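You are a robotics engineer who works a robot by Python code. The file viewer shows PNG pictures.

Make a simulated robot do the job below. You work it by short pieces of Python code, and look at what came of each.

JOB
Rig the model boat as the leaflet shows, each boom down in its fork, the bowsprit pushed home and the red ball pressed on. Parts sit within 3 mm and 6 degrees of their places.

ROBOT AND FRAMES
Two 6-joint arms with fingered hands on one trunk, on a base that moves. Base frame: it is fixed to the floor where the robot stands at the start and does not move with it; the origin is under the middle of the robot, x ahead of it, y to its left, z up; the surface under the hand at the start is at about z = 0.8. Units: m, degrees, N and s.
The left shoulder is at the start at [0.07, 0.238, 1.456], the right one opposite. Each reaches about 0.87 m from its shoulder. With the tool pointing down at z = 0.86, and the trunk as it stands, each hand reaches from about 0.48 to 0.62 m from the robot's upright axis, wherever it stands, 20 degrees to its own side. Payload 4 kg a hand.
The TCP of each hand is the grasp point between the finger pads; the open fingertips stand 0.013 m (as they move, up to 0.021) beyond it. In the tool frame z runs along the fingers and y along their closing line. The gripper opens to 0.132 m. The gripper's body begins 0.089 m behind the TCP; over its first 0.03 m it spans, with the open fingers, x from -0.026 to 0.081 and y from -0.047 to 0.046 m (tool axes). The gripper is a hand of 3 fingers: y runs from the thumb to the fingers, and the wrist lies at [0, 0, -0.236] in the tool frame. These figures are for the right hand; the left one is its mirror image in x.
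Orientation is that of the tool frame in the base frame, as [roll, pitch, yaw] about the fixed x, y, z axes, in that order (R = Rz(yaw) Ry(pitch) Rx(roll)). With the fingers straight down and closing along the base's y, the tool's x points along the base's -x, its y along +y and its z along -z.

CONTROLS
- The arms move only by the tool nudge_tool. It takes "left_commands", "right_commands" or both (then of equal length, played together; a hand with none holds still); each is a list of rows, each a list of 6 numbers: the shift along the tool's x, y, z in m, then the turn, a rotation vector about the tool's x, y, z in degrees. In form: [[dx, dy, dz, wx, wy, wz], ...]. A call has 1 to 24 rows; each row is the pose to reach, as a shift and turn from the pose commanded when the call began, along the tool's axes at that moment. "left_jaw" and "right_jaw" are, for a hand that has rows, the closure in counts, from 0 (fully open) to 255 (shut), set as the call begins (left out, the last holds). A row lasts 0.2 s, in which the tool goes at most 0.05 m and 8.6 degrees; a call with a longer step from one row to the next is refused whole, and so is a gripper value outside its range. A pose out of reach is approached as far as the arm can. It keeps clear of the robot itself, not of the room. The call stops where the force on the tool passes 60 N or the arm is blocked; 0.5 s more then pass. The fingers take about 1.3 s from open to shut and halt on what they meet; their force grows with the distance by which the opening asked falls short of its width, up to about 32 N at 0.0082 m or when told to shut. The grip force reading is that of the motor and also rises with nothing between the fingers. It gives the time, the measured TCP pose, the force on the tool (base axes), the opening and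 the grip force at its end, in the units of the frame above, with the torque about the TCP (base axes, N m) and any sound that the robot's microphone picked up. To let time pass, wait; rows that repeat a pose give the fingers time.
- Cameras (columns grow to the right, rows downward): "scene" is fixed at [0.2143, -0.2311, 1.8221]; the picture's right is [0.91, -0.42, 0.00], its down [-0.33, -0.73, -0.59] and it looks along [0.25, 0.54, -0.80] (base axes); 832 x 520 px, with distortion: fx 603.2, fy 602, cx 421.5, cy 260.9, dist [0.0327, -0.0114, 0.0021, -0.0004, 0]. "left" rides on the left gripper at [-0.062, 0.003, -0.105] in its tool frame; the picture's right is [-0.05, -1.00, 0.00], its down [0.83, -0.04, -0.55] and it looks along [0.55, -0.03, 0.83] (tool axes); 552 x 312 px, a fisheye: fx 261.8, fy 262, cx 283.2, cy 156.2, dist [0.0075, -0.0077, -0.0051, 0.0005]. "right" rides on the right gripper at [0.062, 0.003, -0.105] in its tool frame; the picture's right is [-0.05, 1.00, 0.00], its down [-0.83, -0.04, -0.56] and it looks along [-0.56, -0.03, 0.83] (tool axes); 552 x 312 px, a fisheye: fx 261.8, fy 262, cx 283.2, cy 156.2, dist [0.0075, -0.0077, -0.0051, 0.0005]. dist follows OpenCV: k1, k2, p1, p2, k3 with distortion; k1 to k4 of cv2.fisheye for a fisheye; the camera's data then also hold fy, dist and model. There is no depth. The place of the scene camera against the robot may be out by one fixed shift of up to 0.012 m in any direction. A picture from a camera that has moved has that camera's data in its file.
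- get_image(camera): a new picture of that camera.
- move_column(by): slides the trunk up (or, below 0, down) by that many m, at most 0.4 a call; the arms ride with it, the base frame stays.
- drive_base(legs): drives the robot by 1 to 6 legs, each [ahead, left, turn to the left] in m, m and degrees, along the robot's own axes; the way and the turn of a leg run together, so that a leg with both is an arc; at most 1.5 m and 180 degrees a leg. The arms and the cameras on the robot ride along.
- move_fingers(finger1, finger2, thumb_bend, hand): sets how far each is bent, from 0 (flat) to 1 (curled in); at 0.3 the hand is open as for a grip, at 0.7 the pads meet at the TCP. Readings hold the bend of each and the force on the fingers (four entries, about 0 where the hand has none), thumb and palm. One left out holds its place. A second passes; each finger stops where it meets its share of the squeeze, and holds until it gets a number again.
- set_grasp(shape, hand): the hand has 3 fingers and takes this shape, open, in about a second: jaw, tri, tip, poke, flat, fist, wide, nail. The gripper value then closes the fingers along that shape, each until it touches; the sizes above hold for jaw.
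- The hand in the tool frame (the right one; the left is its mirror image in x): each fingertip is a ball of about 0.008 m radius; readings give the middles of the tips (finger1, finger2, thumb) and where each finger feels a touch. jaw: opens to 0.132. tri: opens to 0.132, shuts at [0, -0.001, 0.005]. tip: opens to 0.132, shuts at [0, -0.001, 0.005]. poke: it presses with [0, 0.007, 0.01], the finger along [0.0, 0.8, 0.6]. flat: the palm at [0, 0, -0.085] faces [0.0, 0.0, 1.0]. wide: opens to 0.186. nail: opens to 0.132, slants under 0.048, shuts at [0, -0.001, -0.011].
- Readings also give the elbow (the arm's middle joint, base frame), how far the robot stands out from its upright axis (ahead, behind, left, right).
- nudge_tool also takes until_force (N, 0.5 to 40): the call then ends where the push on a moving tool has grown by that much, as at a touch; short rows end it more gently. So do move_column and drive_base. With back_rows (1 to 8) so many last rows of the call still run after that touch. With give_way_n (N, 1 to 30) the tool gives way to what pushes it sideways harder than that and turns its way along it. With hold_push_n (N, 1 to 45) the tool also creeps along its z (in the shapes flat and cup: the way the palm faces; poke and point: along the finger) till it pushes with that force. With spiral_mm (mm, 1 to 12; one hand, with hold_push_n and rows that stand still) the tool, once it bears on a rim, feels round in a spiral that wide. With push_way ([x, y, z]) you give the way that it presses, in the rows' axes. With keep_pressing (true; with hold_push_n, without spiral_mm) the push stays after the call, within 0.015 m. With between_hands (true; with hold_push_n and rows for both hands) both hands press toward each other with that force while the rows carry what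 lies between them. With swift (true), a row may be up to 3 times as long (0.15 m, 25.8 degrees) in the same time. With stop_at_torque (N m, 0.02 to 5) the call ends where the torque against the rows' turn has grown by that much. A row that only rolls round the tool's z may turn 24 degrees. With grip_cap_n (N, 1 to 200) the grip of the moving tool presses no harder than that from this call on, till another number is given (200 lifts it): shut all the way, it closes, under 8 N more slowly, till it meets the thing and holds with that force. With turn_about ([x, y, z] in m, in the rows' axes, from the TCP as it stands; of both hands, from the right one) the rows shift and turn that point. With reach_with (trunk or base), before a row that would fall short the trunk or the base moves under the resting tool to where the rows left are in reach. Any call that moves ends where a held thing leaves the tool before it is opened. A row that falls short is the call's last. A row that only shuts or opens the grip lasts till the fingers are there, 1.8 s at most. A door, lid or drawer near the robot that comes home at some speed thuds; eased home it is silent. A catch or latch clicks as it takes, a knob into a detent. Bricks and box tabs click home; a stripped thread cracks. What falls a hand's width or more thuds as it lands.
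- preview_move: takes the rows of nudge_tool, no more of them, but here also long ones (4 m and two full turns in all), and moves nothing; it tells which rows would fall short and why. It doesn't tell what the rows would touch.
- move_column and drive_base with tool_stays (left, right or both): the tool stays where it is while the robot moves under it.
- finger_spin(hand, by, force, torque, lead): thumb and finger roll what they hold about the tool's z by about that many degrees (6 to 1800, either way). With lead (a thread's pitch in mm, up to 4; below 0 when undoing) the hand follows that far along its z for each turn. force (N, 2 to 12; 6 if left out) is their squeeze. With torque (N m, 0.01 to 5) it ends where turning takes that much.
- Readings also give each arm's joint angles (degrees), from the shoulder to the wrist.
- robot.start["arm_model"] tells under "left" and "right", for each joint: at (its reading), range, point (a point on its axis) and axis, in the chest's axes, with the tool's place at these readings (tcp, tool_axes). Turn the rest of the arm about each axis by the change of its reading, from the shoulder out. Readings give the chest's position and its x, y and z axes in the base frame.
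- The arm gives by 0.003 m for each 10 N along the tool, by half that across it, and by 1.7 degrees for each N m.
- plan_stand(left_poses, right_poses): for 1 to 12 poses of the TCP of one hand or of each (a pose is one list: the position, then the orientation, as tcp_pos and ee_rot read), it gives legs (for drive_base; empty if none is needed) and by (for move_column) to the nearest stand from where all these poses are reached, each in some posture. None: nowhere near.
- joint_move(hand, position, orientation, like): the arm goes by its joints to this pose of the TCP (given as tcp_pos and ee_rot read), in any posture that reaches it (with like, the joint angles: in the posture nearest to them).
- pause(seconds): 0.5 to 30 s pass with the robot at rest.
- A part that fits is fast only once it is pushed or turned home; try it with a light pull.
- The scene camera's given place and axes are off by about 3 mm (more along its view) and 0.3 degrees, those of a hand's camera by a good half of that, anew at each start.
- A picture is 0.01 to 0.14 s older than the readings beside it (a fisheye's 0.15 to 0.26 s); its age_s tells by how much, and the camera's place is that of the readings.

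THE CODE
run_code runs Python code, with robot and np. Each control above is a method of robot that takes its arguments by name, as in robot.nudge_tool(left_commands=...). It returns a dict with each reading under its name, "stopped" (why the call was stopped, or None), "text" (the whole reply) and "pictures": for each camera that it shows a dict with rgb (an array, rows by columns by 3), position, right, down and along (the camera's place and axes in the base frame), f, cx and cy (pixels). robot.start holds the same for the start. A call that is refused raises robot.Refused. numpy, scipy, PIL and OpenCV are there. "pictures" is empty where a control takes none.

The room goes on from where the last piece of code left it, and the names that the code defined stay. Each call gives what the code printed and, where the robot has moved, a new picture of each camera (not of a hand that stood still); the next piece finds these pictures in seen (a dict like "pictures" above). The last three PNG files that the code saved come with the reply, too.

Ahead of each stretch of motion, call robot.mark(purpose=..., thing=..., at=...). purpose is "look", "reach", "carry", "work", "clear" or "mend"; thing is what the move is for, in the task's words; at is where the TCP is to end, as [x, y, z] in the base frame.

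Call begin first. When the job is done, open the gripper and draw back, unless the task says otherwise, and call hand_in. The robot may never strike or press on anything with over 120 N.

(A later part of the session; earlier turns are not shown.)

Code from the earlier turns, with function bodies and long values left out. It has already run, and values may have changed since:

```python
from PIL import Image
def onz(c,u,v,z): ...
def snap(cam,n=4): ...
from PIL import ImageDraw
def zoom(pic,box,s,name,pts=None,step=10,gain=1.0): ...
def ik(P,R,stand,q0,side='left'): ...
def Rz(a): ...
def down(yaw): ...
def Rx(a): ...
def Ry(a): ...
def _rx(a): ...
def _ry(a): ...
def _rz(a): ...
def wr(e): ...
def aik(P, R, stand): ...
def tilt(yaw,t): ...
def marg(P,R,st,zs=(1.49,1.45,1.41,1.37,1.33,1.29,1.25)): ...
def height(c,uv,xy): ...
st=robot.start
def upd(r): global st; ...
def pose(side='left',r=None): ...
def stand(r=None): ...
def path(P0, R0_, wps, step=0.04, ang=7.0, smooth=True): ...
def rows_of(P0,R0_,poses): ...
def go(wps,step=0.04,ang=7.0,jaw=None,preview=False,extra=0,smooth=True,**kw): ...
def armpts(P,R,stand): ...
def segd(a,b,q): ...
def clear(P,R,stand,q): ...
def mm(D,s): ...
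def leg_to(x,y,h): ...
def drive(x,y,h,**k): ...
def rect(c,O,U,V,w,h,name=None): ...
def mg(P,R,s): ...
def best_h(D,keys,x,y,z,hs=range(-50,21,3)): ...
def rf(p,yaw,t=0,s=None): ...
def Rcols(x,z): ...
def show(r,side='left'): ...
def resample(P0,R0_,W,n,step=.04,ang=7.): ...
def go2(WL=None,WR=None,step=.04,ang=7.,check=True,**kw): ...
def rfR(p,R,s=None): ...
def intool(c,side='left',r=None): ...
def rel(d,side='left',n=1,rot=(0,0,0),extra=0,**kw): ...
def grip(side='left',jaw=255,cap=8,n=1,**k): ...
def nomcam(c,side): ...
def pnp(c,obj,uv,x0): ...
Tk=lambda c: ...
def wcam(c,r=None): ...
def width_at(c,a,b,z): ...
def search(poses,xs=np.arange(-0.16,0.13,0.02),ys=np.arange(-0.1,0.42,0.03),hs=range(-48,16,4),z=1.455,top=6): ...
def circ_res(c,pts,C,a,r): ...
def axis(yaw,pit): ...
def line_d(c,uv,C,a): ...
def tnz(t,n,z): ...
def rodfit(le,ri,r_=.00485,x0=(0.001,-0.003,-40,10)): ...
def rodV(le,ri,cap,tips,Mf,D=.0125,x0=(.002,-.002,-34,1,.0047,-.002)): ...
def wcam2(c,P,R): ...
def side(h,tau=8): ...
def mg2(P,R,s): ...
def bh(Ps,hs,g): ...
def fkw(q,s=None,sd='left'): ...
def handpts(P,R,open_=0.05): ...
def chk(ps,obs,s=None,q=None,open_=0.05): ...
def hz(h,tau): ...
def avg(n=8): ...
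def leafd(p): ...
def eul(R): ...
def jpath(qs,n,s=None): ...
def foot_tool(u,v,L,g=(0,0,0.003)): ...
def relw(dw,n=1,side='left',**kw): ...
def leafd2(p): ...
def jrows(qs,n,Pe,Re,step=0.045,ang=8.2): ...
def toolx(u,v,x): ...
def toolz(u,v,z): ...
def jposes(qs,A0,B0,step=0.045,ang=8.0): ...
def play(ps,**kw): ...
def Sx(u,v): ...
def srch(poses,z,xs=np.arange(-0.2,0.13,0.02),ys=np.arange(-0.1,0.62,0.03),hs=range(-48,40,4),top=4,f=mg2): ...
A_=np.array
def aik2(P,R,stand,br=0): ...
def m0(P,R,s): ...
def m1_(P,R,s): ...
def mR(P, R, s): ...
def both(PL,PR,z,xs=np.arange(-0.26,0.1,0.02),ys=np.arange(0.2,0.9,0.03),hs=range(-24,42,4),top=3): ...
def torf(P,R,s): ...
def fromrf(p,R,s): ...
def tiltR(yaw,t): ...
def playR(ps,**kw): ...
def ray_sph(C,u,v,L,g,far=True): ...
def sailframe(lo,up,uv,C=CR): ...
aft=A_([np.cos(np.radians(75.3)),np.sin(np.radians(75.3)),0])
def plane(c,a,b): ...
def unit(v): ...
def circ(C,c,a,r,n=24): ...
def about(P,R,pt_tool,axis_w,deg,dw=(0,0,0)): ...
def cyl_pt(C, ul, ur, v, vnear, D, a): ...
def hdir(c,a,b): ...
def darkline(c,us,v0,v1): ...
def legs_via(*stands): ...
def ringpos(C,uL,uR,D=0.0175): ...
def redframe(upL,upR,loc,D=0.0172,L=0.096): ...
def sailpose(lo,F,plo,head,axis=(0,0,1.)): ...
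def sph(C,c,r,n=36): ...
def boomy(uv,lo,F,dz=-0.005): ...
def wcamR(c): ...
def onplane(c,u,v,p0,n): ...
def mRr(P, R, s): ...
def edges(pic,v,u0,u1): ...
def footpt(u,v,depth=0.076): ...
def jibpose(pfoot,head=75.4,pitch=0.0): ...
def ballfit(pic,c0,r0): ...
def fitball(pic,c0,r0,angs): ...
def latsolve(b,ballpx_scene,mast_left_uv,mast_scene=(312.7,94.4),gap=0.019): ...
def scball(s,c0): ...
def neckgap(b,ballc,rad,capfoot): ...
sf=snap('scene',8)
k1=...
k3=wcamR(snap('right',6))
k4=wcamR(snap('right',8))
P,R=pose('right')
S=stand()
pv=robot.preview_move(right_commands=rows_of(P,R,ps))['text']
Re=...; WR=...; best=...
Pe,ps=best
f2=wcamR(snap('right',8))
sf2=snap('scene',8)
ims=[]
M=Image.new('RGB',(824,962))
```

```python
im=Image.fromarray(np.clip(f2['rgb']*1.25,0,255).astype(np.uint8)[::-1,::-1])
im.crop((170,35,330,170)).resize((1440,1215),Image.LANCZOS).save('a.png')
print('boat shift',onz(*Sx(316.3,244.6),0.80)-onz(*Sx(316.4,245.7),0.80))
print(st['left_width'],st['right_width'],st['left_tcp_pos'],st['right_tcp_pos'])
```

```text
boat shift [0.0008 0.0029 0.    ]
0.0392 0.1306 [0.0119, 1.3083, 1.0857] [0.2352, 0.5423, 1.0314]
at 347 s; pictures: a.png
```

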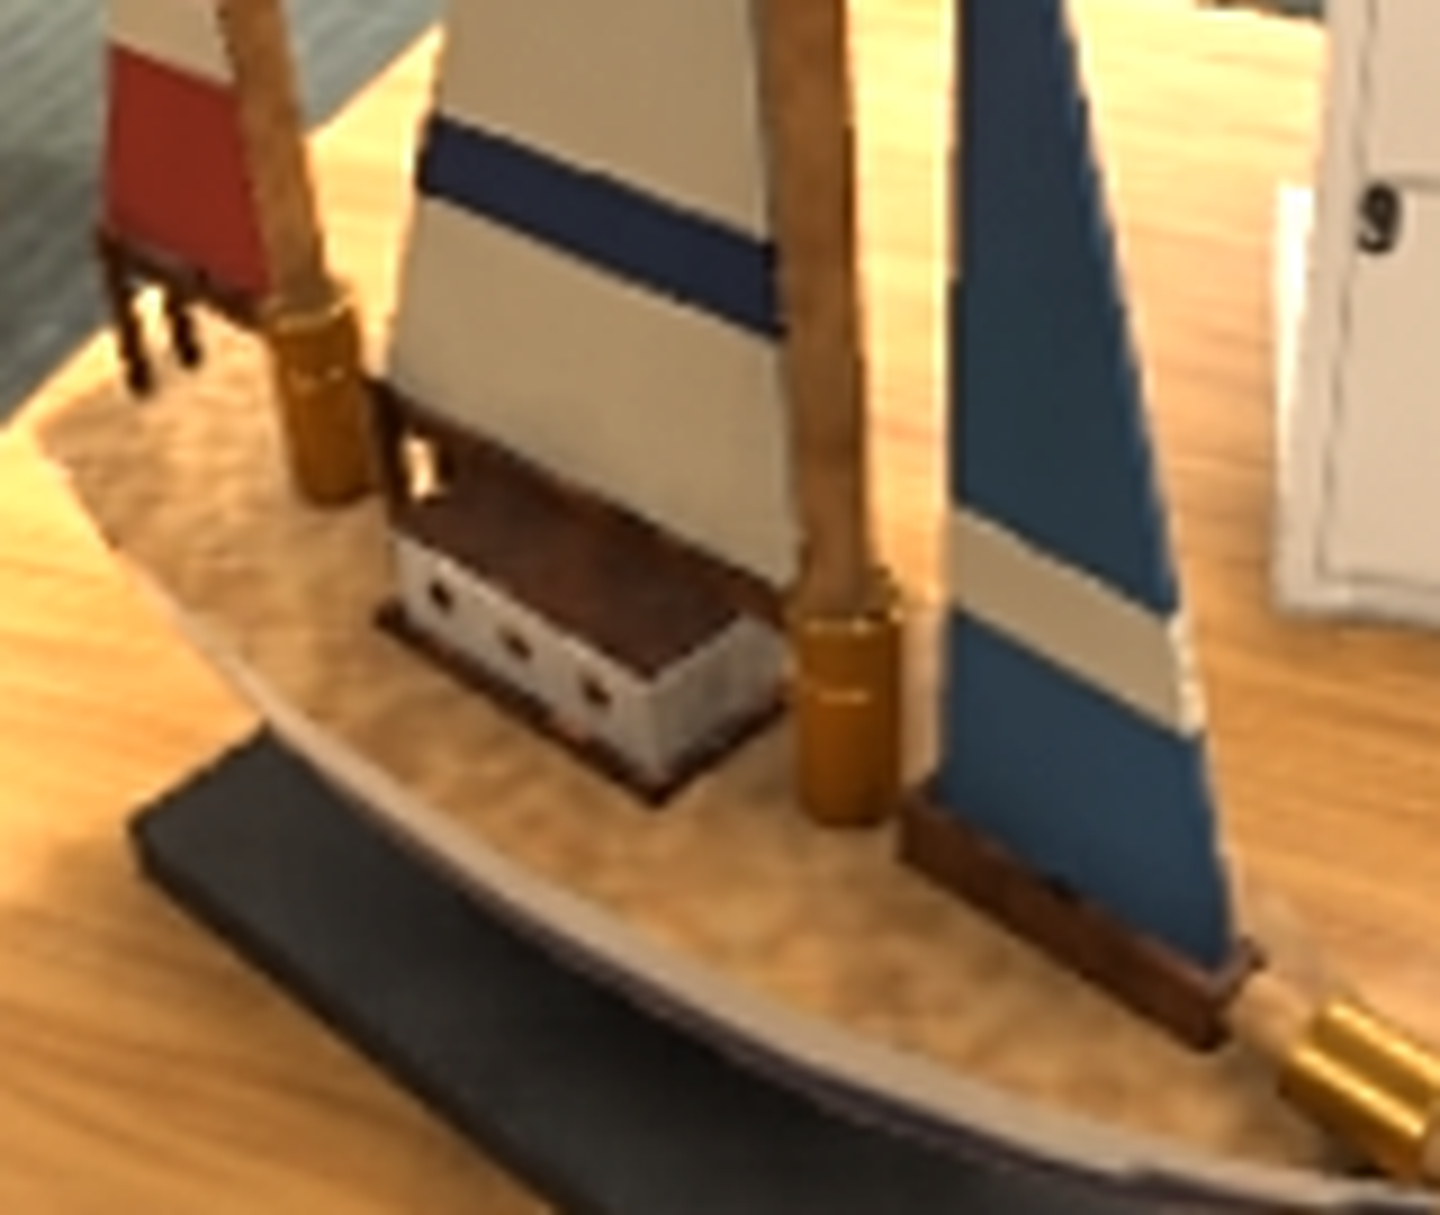

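Request:
hand_in()

```text
Handed in.
```

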